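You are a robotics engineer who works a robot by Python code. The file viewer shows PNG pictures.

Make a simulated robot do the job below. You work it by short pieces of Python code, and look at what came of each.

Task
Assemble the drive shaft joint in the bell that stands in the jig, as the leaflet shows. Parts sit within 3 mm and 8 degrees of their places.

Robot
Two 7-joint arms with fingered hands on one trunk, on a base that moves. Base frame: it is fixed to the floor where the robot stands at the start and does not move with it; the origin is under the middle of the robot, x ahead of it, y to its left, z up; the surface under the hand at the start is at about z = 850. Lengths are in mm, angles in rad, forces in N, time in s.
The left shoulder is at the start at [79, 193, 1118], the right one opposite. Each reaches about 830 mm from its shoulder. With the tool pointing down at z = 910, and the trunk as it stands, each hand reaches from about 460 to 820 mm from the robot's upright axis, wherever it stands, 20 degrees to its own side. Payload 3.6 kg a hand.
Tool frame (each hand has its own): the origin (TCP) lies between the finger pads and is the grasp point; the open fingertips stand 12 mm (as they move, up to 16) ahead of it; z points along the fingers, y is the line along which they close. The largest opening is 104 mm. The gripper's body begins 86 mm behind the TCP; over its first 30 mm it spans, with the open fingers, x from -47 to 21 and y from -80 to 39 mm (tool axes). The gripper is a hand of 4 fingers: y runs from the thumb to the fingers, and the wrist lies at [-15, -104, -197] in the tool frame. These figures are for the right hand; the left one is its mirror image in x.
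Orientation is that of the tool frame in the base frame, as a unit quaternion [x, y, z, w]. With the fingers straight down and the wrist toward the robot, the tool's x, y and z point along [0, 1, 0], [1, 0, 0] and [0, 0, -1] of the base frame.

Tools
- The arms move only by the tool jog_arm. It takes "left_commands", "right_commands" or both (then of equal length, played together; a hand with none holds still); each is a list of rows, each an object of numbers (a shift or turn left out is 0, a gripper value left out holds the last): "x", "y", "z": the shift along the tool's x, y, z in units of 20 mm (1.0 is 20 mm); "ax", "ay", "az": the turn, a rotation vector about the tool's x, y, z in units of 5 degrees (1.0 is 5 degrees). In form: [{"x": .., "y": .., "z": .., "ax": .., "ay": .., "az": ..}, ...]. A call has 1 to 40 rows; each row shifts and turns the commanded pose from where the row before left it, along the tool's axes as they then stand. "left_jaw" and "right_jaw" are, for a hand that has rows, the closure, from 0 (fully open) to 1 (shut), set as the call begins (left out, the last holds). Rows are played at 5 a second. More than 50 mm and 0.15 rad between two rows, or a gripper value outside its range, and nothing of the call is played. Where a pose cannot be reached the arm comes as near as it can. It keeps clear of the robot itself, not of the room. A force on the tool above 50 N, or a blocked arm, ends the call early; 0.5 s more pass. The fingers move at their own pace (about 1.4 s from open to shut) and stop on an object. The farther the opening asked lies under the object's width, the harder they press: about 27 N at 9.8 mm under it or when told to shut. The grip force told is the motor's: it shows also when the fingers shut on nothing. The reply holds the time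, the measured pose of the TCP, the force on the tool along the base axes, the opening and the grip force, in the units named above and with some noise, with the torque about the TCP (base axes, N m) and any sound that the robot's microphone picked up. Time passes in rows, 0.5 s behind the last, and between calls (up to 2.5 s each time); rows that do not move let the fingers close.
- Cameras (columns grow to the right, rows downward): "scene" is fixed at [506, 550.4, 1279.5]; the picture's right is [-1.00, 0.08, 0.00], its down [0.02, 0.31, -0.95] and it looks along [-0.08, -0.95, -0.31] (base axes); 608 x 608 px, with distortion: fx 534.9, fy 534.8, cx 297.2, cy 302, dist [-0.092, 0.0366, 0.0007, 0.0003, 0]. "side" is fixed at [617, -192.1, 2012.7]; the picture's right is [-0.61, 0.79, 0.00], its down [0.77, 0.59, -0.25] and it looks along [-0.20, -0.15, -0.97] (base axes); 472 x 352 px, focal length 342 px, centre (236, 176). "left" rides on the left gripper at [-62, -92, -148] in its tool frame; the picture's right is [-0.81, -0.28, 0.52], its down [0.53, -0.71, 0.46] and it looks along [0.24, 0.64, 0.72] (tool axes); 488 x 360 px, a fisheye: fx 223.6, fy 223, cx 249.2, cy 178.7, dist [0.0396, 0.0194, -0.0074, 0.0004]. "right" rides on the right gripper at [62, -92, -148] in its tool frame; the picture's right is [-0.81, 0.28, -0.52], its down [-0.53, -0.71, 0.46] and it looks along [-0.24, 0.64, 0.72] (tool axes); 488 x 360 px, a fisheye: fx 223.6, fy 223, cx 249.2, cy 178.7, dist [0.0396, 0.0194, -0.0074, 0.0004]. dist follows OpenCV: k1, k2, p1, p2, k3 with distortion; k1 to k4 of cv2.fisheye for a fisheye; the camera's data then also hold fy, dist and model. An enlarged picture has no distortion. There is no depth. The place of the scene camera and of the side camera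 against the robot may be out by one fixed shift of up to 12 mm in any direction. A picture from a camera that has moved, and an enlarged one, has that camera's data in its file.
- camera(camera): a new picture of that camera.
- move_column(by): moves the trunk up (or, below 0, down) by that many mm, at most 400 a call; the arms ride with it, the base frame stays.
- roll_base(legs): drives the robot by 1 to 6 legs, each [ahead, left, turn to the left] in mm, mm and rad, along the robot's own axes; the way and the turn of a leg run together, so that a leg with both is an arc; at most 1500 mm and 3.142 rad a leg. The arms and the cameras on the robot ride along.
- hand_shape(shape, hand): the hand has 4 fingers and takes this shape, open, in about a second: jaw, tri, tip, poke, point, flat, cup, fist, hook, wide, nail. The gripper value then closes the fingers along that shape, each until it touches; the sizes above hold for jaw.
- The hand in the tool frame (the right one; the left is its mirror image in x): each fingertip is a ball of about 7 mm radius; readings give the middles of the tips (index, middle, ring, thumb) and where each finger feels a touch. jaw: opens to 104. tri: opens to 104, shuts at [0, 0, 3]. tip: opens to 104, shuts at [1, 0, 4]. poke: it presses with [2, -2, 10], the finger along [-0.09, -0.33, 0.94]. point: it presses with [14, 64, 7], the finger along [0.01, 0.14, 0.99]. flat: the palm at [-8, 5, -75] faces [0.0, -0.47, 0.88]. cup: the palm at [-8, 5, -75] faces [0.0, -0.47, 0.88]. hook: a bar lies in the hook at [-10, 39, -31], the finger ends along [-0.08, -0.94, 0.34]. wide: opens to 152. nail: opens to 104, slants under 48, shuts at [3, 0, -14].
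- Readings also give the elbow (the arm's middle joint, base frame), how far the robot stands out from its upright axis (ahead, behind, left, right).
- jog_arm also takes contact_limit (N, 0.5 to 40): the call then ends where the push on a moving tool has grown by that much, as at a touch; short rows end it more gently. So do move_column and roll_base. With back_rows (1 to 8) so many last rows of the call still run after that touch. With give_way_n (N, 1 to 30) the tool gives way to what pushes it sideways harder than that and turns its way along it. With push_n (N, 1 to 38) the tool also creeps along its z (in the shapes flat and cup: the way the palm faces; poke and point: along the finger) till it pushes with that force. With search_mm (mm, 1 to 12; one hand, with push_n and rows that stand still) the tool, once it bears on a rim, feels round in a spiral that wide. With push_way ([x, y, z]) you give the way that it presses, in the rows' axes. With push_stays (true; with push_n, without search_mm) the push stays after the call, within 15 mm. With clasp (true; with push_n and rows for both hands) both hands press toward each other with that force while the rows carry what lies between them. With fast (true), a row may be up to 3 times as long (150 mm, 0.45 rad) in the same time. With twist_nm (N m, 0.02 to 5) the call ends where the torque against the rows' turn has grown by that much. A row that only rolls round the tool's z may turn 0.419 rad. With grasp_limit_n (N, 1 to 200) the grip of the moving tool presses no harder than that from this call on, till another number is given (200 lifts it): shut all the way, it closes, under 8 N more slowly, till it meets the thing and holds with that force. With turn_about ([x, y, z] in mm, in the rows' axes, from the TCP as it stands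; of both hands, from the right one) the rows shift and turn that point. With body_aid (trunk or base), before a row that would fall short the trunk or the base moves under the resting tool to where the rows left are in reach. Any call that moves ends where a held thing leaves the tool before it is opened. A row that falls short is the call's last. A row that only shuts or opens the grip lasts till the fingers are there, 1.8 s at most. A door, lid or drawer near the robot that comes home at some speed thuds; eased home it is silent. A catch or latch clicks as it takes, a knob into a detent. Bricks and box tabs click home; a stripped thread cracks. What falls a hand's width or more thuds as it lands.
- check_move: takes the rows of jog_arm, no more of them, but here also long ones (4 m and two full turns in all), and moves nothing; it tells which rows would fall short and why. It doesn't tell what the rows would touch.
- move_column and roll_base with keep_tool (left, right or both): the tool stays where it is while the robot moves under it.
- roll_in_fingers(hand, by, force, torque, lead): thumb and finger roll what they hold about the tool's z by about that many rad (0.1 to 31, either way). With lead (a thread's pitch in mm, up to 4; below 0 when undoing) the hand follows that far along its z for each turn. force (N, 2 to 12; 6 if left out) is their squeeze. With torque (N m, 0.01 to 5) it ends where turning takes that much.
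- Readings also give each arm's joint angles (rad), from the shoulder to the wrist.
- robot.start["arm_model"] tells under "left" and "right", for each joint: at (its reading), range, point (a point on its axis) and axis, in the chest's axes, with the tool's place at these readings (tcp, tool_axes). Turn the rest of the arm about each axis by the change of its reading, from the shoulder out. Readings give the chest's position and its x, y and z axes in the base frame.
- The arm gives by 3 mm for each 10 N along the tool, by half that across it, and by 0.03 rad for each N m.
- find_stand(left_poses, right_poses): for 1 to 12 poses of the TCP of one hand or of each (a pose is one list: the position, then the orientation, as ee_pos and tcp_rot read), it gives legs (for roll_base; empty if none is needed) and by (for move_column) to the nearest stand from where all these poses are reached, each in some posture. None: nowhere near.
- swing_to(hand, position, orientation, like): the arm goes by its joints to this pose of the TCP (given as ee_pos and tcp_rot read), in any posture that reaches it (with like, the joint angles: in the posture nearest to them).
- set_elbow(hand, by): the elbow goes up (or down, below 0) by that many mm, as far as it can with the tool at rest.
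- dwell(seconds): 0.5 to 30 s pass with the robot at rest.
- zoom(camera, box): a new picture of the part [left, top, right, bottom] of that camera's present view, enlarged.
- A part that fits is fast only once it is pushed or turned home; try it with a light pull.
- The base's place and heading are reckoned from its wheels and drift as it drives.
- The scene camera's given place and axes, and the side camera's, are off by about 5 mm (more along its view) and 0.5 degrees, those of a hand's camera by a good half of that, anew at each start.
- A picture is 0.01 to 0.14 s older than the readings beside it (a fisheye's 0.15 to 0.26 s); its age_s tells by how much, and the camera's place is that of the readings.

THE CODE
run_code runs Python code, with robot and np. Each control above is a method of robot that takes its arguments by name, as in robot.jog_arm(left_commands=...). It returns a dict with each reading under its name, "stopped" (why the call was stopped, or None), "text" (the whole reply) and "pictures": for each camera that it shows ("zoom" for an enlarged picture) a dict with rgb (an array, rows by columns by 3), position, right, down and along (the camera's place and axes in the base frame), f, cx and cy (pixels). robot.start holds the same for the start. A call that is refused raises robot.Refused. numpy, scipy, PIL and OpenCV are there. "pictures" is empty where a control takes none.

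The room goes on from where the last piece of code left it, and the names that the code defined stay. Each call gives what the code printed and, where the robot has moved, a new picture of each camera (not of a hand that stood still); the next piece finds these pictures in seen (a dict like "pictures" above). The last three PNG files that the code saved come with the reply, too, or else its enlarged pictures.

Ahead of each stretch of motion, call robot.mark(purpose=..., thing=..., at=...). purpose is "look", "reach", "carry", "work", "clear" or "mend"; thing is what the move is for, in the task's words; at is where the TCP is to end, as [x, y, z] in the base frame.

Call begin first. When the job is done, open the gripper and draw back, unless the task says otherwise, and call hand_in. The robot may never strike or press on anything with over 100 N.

Request:
begin()

```text
The code runs in /workdir/runs/start0.
time_s: 0.0
left_ee_pos: [480.7, -52.1, 1249.5]
left_tcp_rot: [0.707, 0.707, 0.0, 0.0]
left_ft_force: [-0.1, -1.3, 0.6]
left_torque: [0.05, 0.02, -0.03]
left_finger_gap: 103.6
left_grasp_force: 0.0
left_shape: jaw
left_fingertips: [[-5.7, 58.6, 3.4], [10.2, 58.7, 4.2], [28.5, 59.8, 0.1], [-0.7, -58.7, 1.6]]
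left_joint angles: [2.618, 0.096, -1.072, 1.382, 1.311, -2.011, 1.19]
left_elbow: [348.2, 196.7, 1277.4]
right_ee_pos: [389.1, -453.1, 1234.9]
right_tcp_rot: [0.707, 0.707, 0.001, 0.0]
right_ft_force: [-0.3, -0.5, -0.6]
right_torque: [-0.03, 0.0, -0.02]
right_finger_gap: 103.4
right_grasp_force: 0.1
right_shape: jaw
right_fingertips: [[6.4, 57.6, 2.8], [-11.4, 59.2, 3.8], [-28.4, 58.8, -0.4], [0.0, -58.9, 2.3]]
right_joint angles: [0.756, 1.869, 0.578, 1.567, 1.841, -1.686, 0.159]
right_elbow: [79.4, -488.9, 1227.8]
trunk travel left (down, up): [-350.0, 186.0]
robot x, y, heading: [1.2, -3.5, -0.002]
stands out: [558.0, 273.0, 269.0, 557.0]
chest position: [61.5, -1.1, 1128.3]
chest axes: [[0.8515, 0.0, -0.5243], [0.0, 1.0, 0.0], [0.5243, 0.0, 0.8515]]
at 0 s; pictures: scene, right, left, side
```

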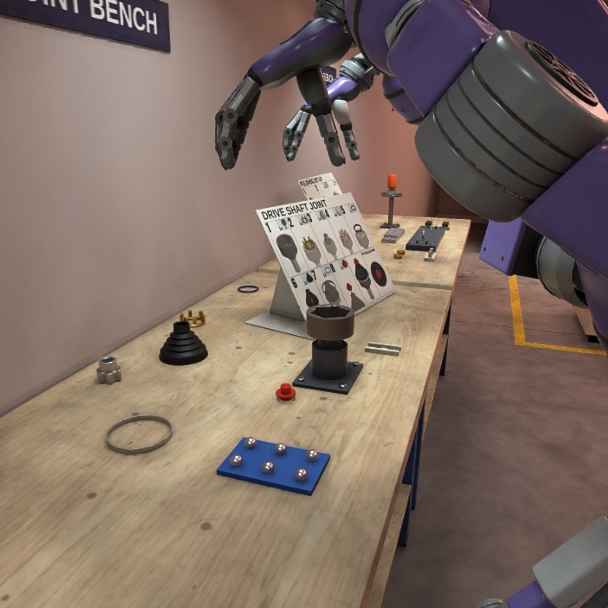

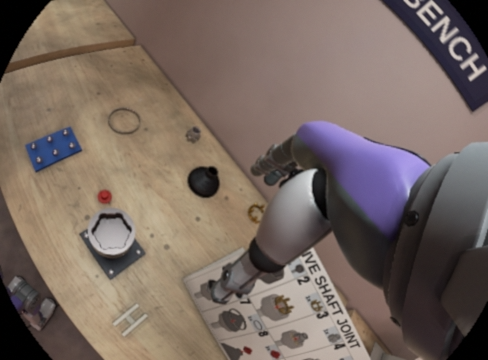

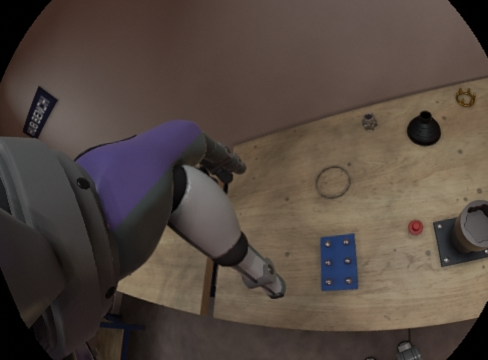

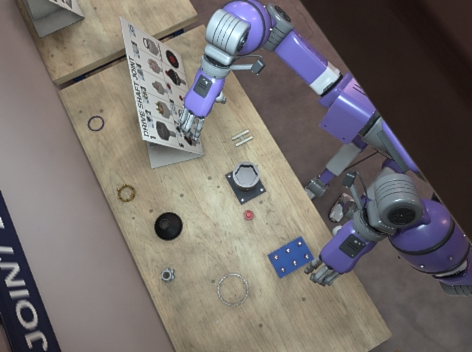

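```python
import numpy as np, cv2
from PIL import Image
print(robot.start.keys())
for k,v in robot.start['pictures'].items():
    print(k,{a:b for a,b in v.items() if a!='rgb'})
r=robot.zoom(camera='scene',box=[245,185,405,345])
print(r['text'])
print({a:b for a,b in r['pictures']['zoom'].items() if a!='rgb'}, r['pictures']['zoom']['rgb'].shape)
```

```text
dict_keys(['stopped', 'text', 'time_s', 'left_ee_pos', 'left_tcp_rot', 'left_ft_force', 'left_torque', 'left_finger_gap', 'left_grasp_force', 'left_shape', 'left_fingertips', 'left_joint angles', 'left_elbow', 'right_ee_pos', 'right_tcp_rot', 'right_ft_force', 'right_torque', 'right_finger_gap', 'right_grasp_force', 'right_shape', 'right_fingertips', 'right_joint angles', 'right_elbow', 'trunk travel left (down, up)', 'robot x, y, heading', 'stands out', 'chest position', 'chest axes', 'pictures', 'arm_model'])
scene {'position': array([ 506. ,  550.4, 1279.5]), 'right': array([-0.9969,  0.0792,  0.    ]), 'down': array([ 0.0244,  0.3065, -0.9516]), 'along': array([-0.0754, -0.9486, -0.3074]), 'f': 534.9, 'cx': 297.2, 'cy': 302.0, 'fy': 534.8, 'dist': array([-0.092 ,  0.0366,  0.0007,  0.0003,  0.    ]), 'model': 'radial', 'age_s': 0.102}
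right {'position': array([ 297.6, -392.5, 1382.7]), 'right': array([ 0.2759, -0.8104,  0.5168]), 'down': array([-0.7128, -0.5333, -0.4556]), 'along': array([ 0.6448, -0.2427, -0.7247]), 'f': 223.6, 'cx': 249.2, 'cy': 178.7, 'fy': 223.0, 'dist': array([ 0.0396,  0.0194, -0.0074,  0.0004]), 'model': 'fisheye', 'age_s': 0.183}
left {'position': array([ 389. , -114.4, 1396.1]), 'right': array([-0.2745, -0.8108, -0.5169]), 'down': array([-0.7142,  0.5318, -0.455 ]), 'along': array([ 0.6438,  0.2443, -0.725 ]), 'f': 223.6, 'cx': 249.2, 'cy': 178.7, 'fy': 223.0, 'dist': array([ 0.0396,  0.0194, -0.0074,  0.0004]), 'model': 'fisheye', 'age_s': 0.217}
side {'position': array([ 617. , -192.1, 2012.7]), 'right': array([-0.6076,  0.7942,  0.    ]), 'down': array([ 0.7685,  0.588 , -0.2523]), 'along': array([-0.2004, -0.1533, -0.9676]), 'f': 341.6, 'cx': 236.0, 'cy': 176.0, 'age_s': 0.117}
3.77 times; it has an f, cx and cy of its own
{'position': array([ 506. ,  550.4, 1279.5]), 'right': array([-0.9969,  0.0792,  0.    ]), 'down': array([ 0.0244,  0.3065, -0.9516]), 'along': array([-0.0754, -0.9486, -0.3074]), 'f': 2017.3, 'cx': 197.9, 'cy': 445.1, 'age_s': 0.102} (608, 608, 3)
at 0 s; pictures: 002_zoom.png
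```

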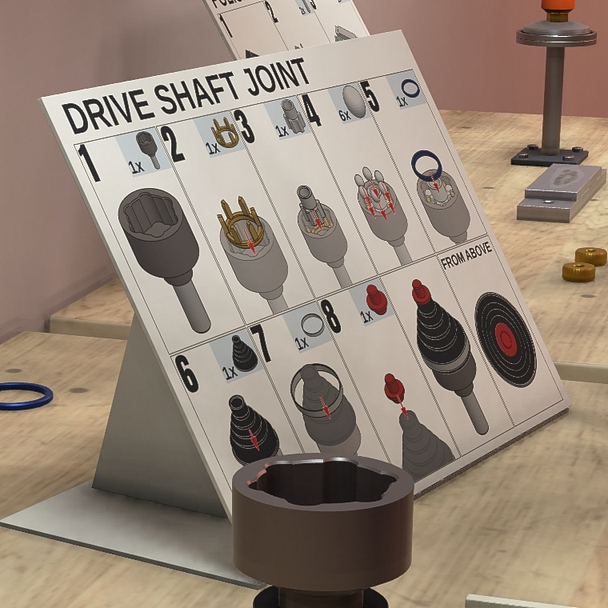

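```python
def Z(cam,box,name=None):
    r=robot.zoom(camera=cam,box=box)
    p=r['pictures']['zoom']
    if name: Image.fromarray(p['rgb']).save(name)
    return p
a=Z('scene',[262,205,332,275],'a.png')
b=Z('scene',[310,195,380,265],'b.png')
c=Z('scene',[300,250,400,330],'c.png')
```

```text
at 0 s; pictures: a.png, b.png, c.png
```

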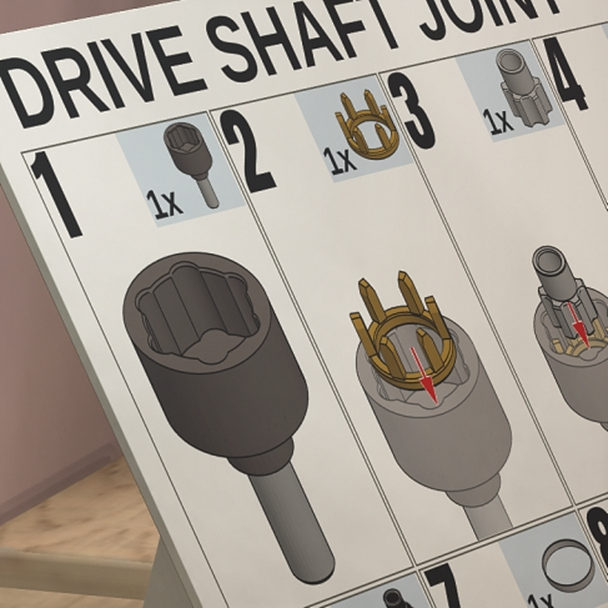

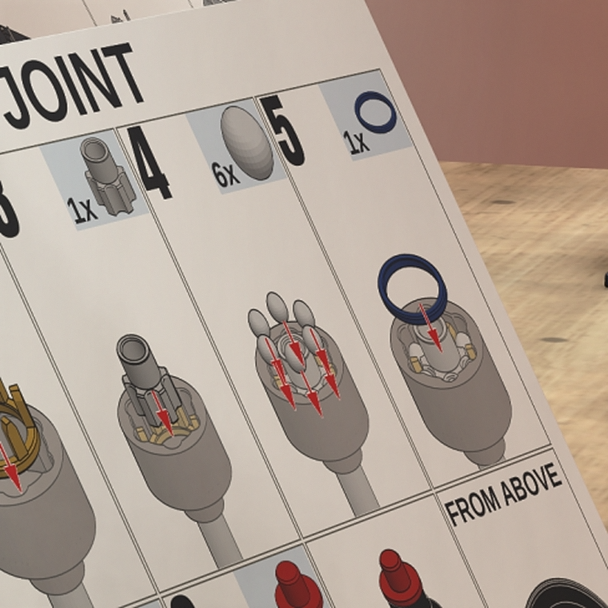

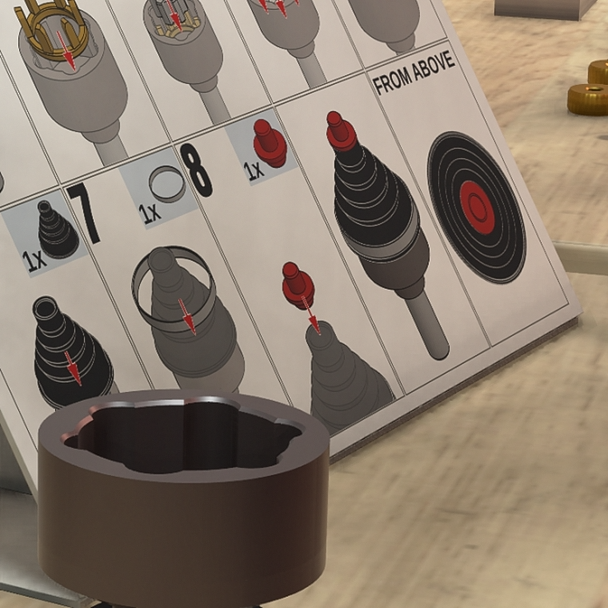

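```python
a=Z('scene',[85,295,215,425],'a.png')
b=Z('scene',[265,295,405,435],'b.png')
c=Z('scene',[210,400,340,530],'c.png')
```

```text
at 0 s; pictures: a.png, b.png, c.png
```

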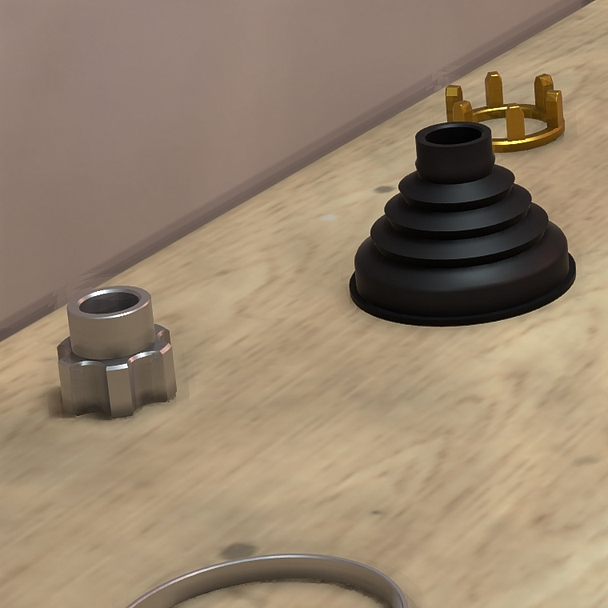

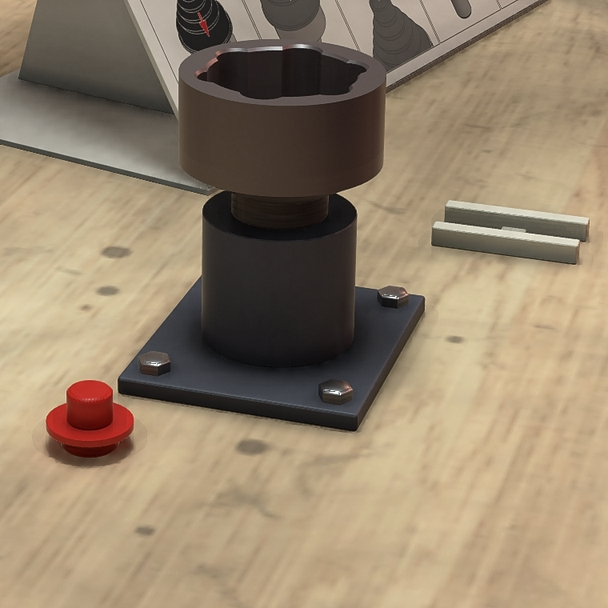

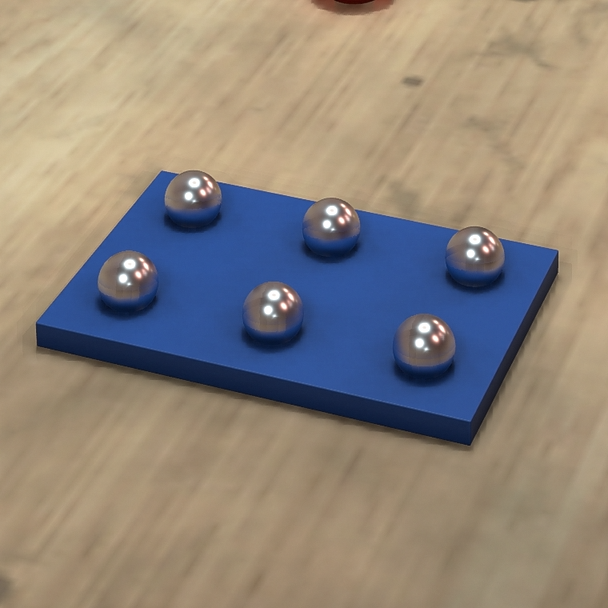

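```python
a=Z('side',[205,120,295,230],'a.png')
b=Z('side',[105,170,205,290],'b.png')
c=Z('side',[210,225,320,320],'c.png')
```

```text
at 0 s; pictures: a.png, b.png, c.png
```

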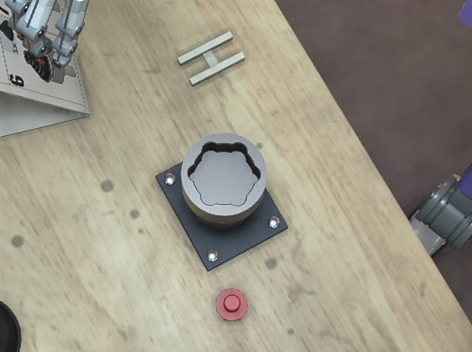

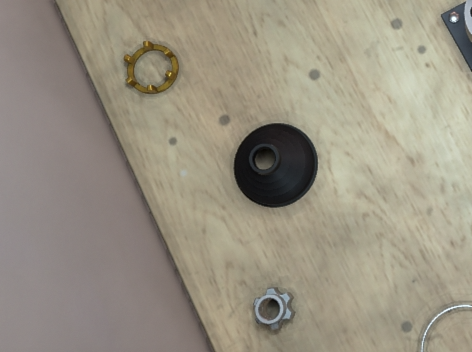

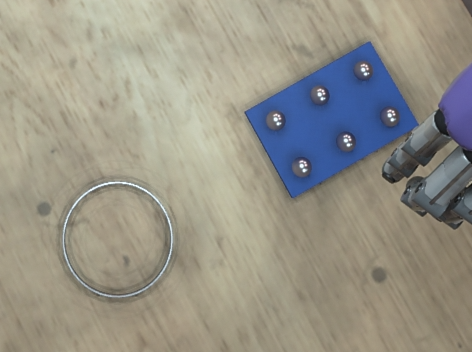

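```python
from scipy.spatial.transform import Rotation as R
from scipy.optimize import least_squares
np.set_printoptions(precision=2,suppress=True,linewidth=160)
def ray(p,u,v):
    m=p.get('model')
    if m=='fisheye':
        K=np.array([[p['f'],0,p['cx']],[0,p['fy'],p['cy']],[0,0,1.]])
        x,y=cv2.fisheye.undistortPoints(np.array([[[u,v]]],float),K,np.array(p['dist'],float))[0,0]
    elif m=='radial':
        K=np.array([[p['f'],0,p['cx']],[0,p['fy'],p['cy']],[0,0,1.]])
        x,y=cv2.undistortPoints(np.array([[[u,v]]],float),K,np.array(p['dist'],float))[0,0]
    else:
        x=(u-p['cx'])/p['f']; y=(v-p['cy'])/p.get('fy',p['f'])
    d=x*np.array(p['right'])+y*np.array(p['down'])+np.array(p['along'])
    return np.array(p['position'],float),d/np.linalg.norm(d)
def onz(p,u,v,z):
    o,d=ray(p,u,v); return o+d*(z-o[2])/d[2]
def proj(p,X):
    X=np.atleast_2d(np.array(X,float))-np.array(p['position'])
    c=np.stack([X@np.array(p['right']),X@np.array(p['down']),X@np.array(p['along'])],1)
    x=c[:,0]/c[:,2]; y=c[:,1]/c[:,2]
    m=p.get('model')
    if m=='fisheye':
        r=np.hypot(c[:,0],c[:,1]); th=np.arctan2(r,c[:,2]); k=p['dist']
        td=th*(1+k[0]*th**2+k[1]*th**4+k[2]*th**6+k[3]*th**8)
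        x=td*c[:,0]/np.maximum(r,1e-9); y=td*c[:,1]/np.maximum(r,1e-9)
    elif m=='radial':
        k1,k2,p1,p2,k3=p['dist']; r2=x*x+y*y; s=1+k1*r2+k2*r2**2+k3*r2**3
        x,y=x*s+2*p1*x*y+p2*(r2+2*x*x), y*s+p1*(r2+2*y*y)+2*p2*x*y
    return np.stack([p['f']*x+p['cx'],p.get('fy',p['f'])*y+p['cy']],1)
def tri(obs):
    A=np.zeros((3,3));b=np.zeros(3);rs=[]
    for p,u,v in obs:
        o,d=ray(p,u,v); M=np.eye(3)-np.outer(d,d); A+=M;b+=M@o; rs.append((o,M))
    X=np.linalg.solve(A,b)
    return X,[round(float(np.linalg.norm(M@(X-o))),1) for o,M in rs]
def up(p,name,s=2):
    im=Image.fromarray(p['rgb']); im.resize((im.width*s,im.height*s),Image.BICUBIC).save(name)
S0=robot.start['pictures']
s_bell=Z('side',[215,158,275,203]); up(s_bell,'a.png')
s_cage=Z('side',[100,172,156,214]); up(s_cage,'b.png')
s_race=Z('side',[140,253,196,295]); up(s_race,'c.png')
print(s_bell['f'],s_cage['f'])
```

```text
2672.4 2863.3
at 0 s; pictures: a.png, b.png, c.png
```

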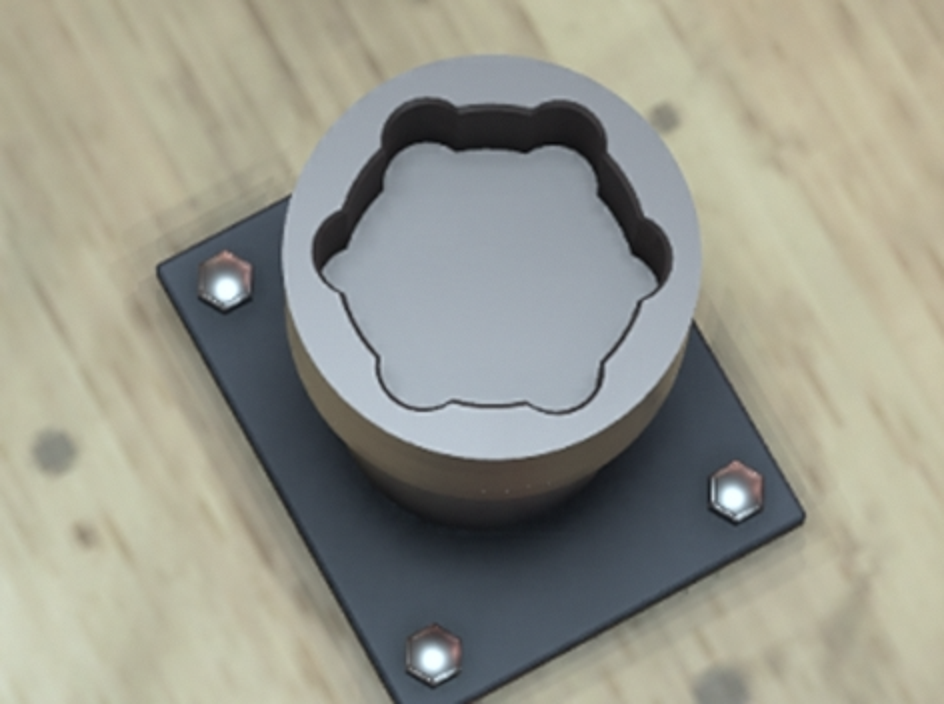

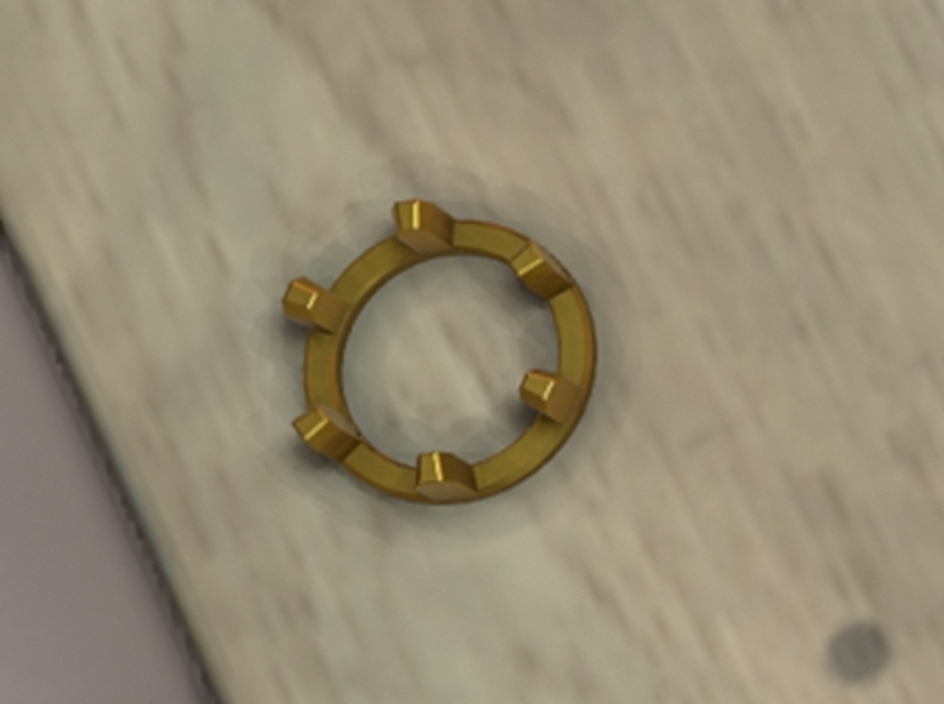

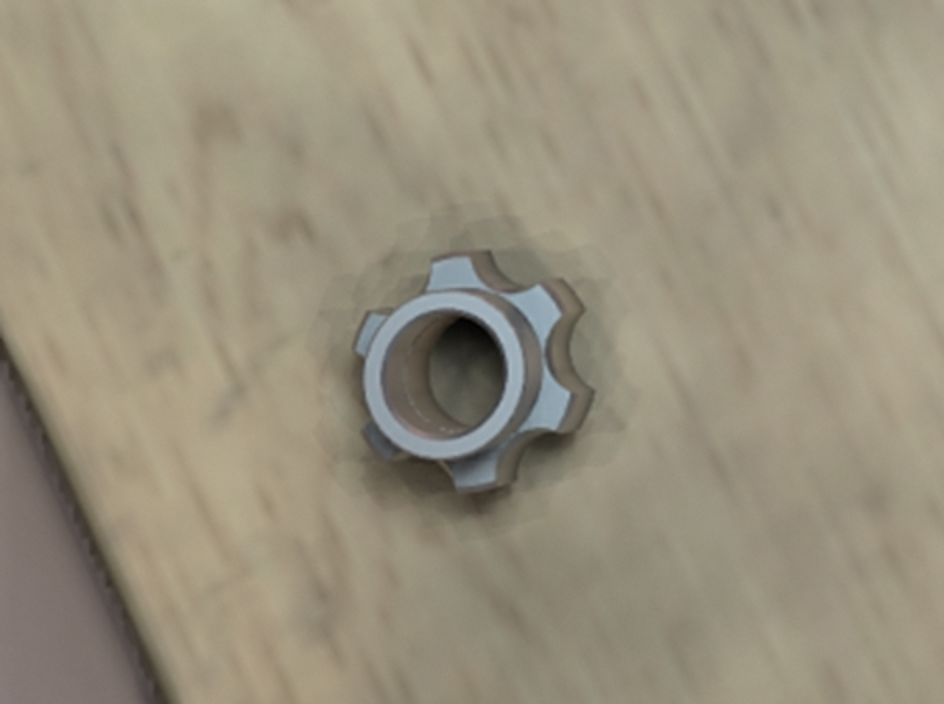

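```python
l_tray=Z('left',[300,220,380,300]); up(l_tray,'a.png')
l_bell=Z('left',[400,190,488,280]); up(l_bell,'b.png')
l_far=Z('left',[350,80,488,160]); up(l_far,'c.png')
for p in (l_tray,l_bell,l_far): print({a:b for a,b in p.items() if a!='rgb'})
```

```text
{'position': array([ 389. , -114.4, 1396.1]), 'right': array([-0.27, -0.81, -0.52]), 'down': array([-0.71,  0.53, -0.46]), 'along': array([ 0.64,  0.24, -0.72]), 'f': 1005.6, 'cx': -234.8, 'cy': -187.8, 'age_s': 0.217}
{'position': array([ 389. , -114.4, 1396.1]), 'right': array([-0.27, -0.81, -0.52]), 'down': array([-0.71,  0.53, -0.46]), 'along': array([ 0.64,  0.24, -0.72]), 'f': 491.3, 'cx': -382.5, 'cy': 44.3, 'age_s': 0.217}
{'position': array([ 389. , -114.4, 1396.1]), 'right': array([-0.27, -0.81, -0.52]), 'down': array([-0.71,  0.53, -0.46]), 'along': array([ 0.64,  0.24, -0.72]), 'f': 380.7, 'cx': -183.1, 'cy': 399.8, 'age_s': 0.217}
at 0 s; pictures: a.png, b.png, c.png
```

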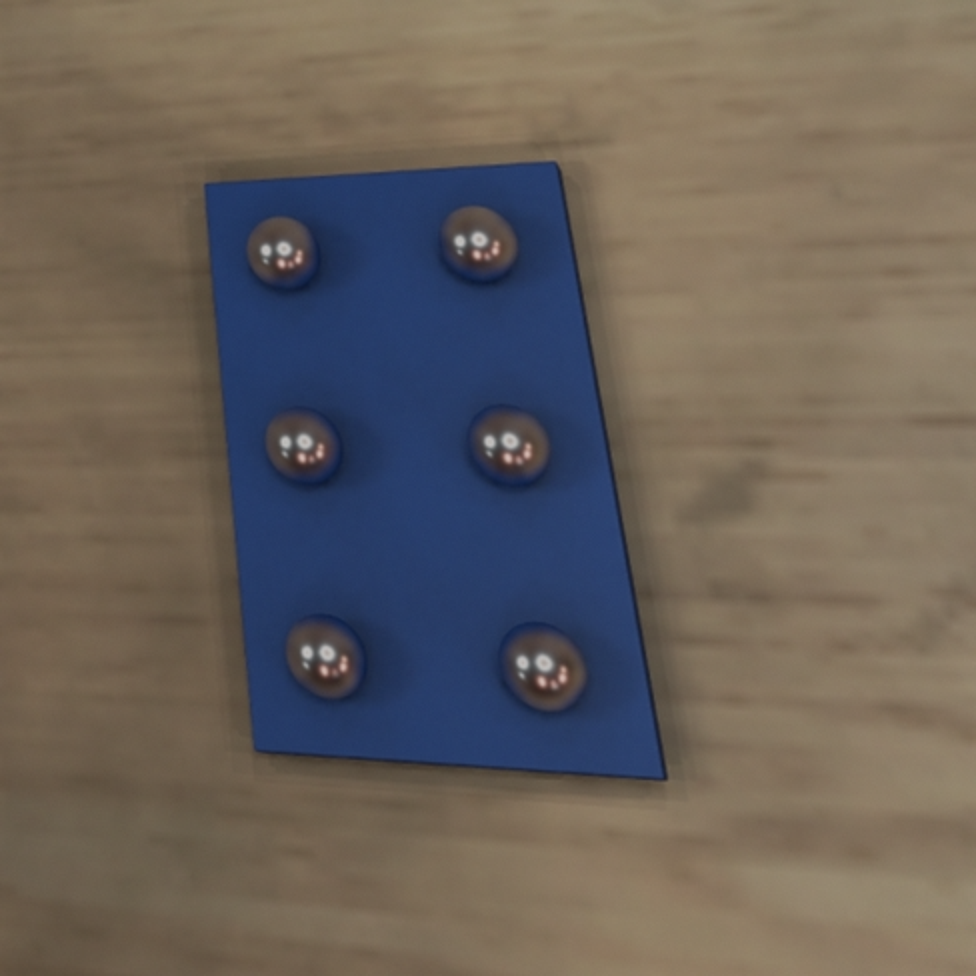

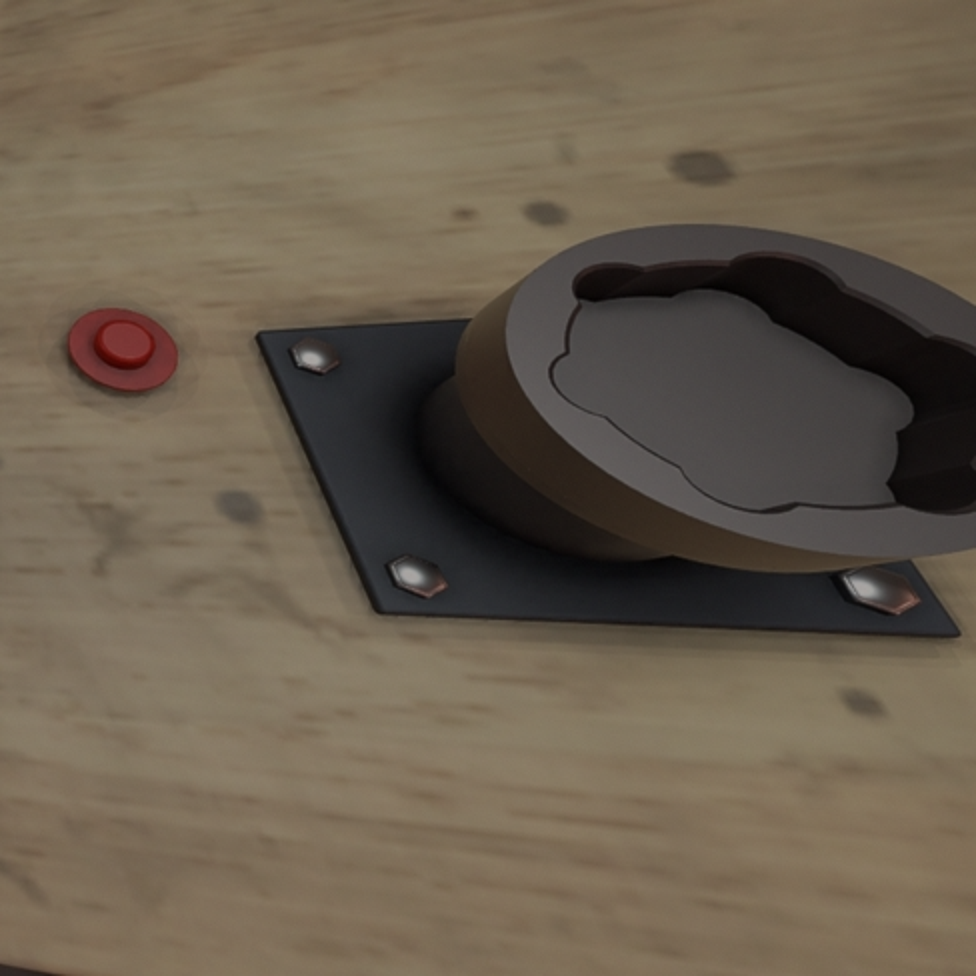

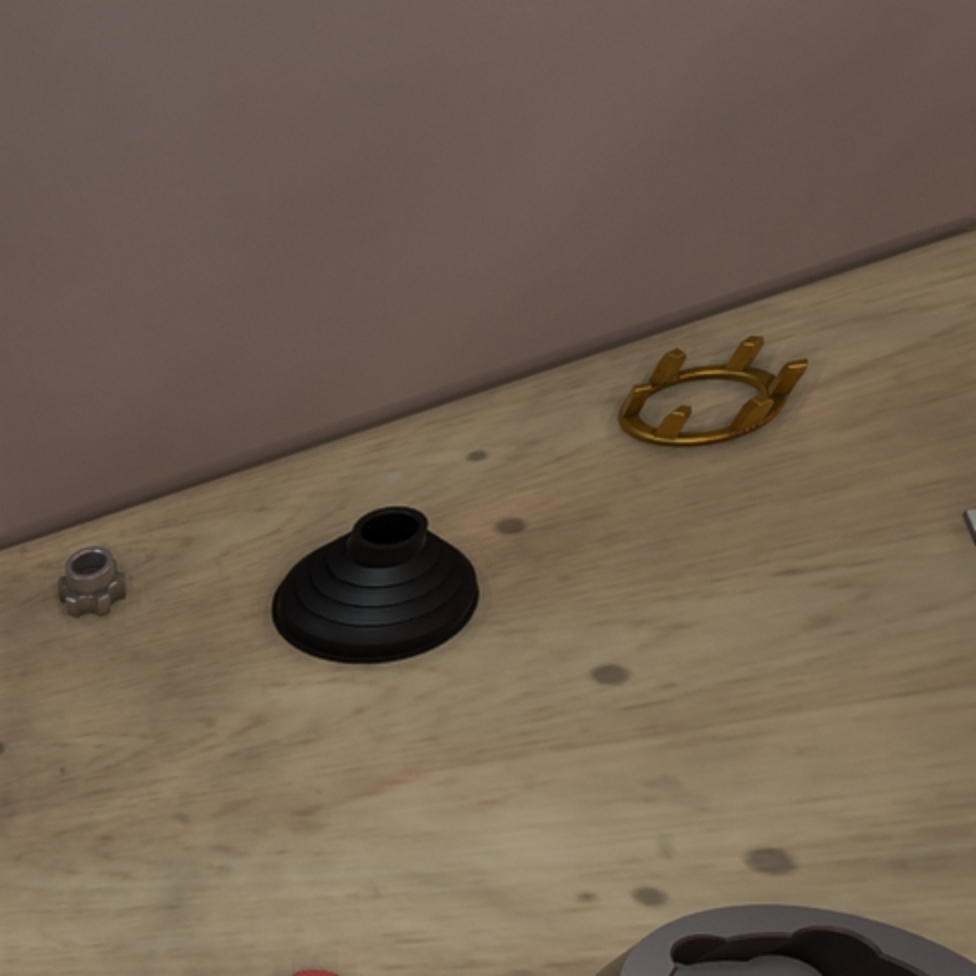

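```python
r_tray=Z('right',[15,115,95,185]); up(r_tray,'a.png')
r_bell=Z('right',[70,185,165,285]); up(r_bell,'b.png')
r_far=Z('right',[170,115,280,230]); up(r_far,'c.png')
for p in (r_tray,r_bell,r_far): print({a:b for a,b in p.items() if a!='rgb'})
```

```text
{'position': array([ 297.6, -392.5, 1382.7]), 'right': array([ 0.28, -0.81,  0.52]), 'down': array([-0.71, -0.53, -0.46]), 'along': array([ 0.64, -0.24, -0.72]), 'f': 609.3, 'cx': 975.8, 'cy': 364.2, 'age_s': 0.183}
{'position': array([ 297.6, -392.5, 1382.7]), 'right': array([ 0.28, -0.81,  0.52]), 'down': array([-0.71, -0.53, -0.46]), 'along': array([ 0.64, -0.24, -0.72]), 'f': 716.7, 'cx': 769.4, 'cy': 4.3, 'age_s': 0.183}
{'position': array([ 297.6, -392.5, 1382.7]), 'right': array([ 0.28, -0.81,  0.52]), 'down': array([-0.71, -0.53, -0.46]), 'along': array([ 0.64, -0.24, -0.72]), 'f': 892.7, 'cx': 348.6, 'cy': 271.2, 'age_s': 0.183}
at 0 s; pictures: a.png, b.png, c.png
```

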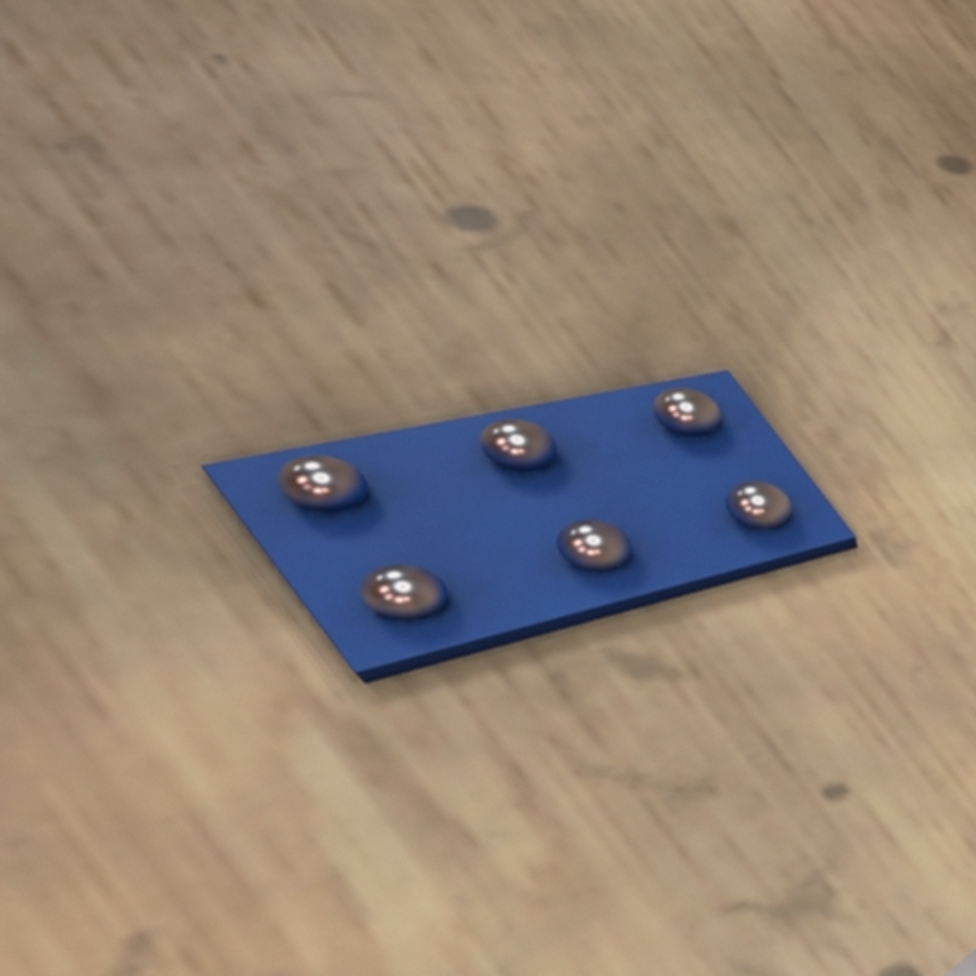

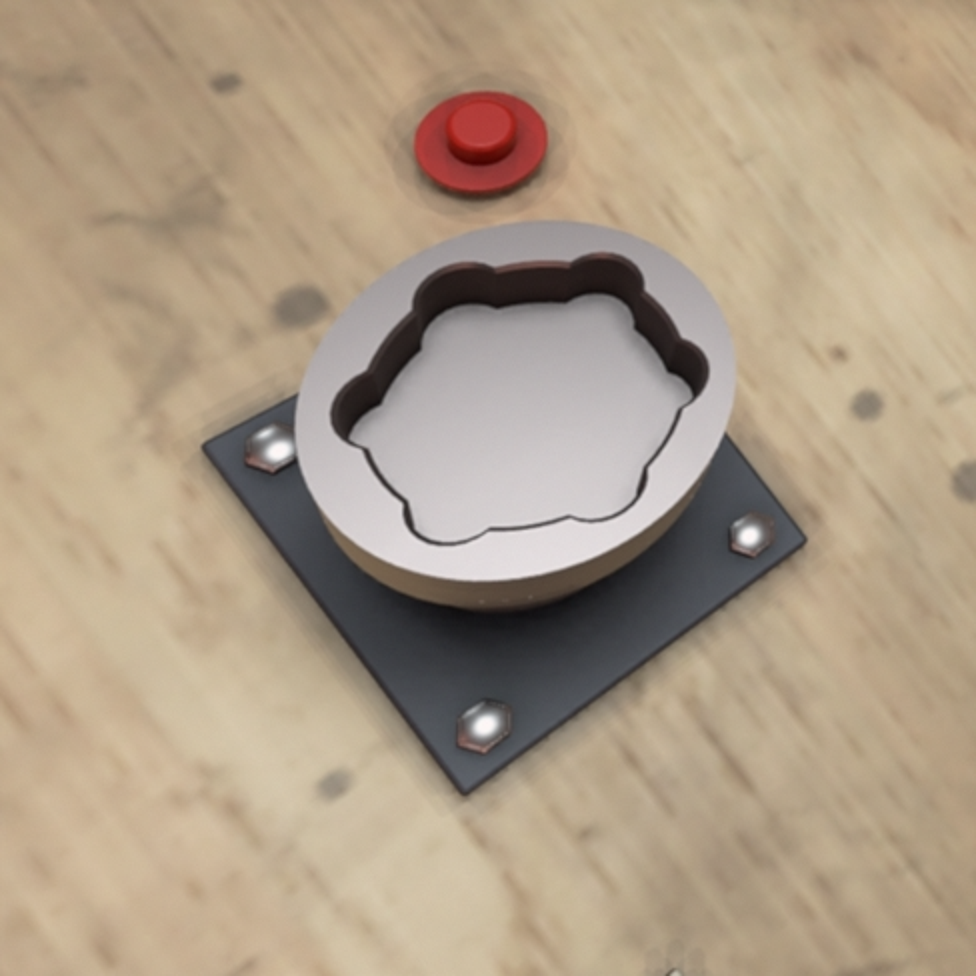

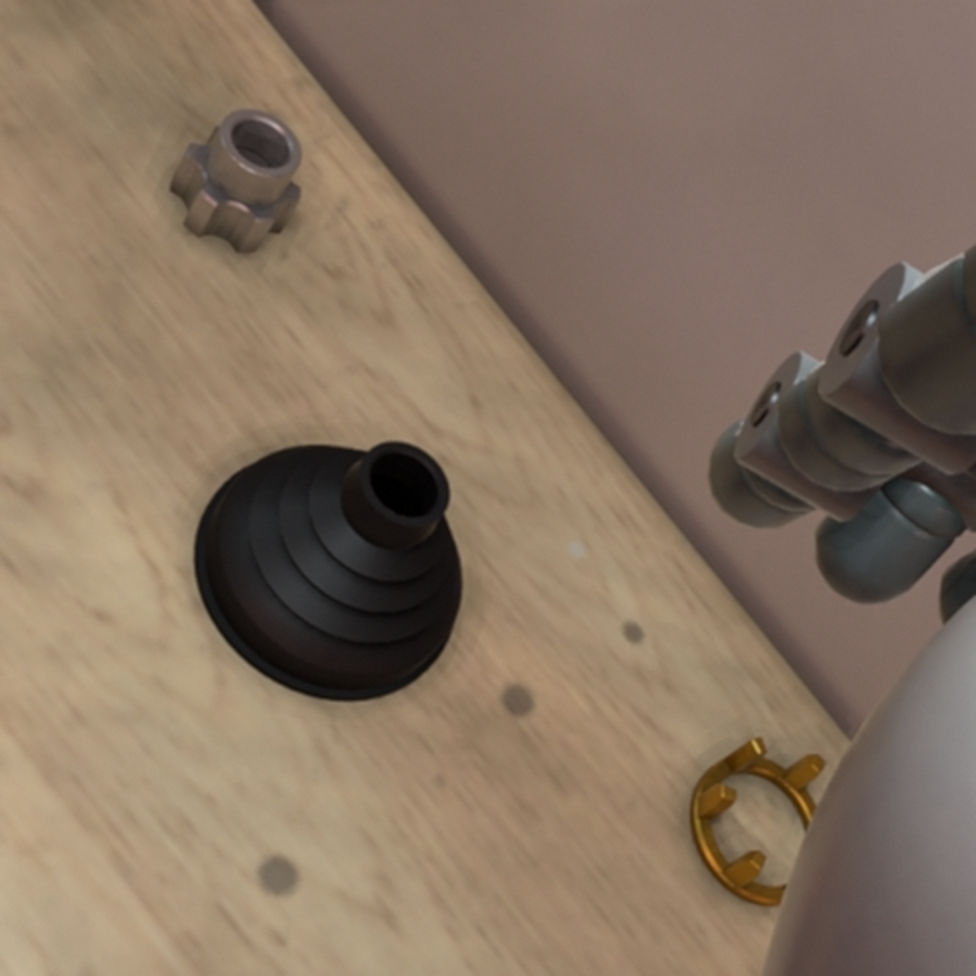

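```python
c_far=Z('scene',[85,295,215,425])
c_bell=Z('scene',[265,295,405,435])
c_tray=Z('scene',[210,400,340,530])
s_jig=Z('side',[205,120,295,230]); up(s_jig,'a.png')
s_far=Z('side',[105,170,205,290]); up(s_far,'b.png')
s_tray=Z('side',[250,228,330,288]); up(s_tray,'c.png')
```

```text
at 0 s; pictures: a.png, b.png, c.png
```

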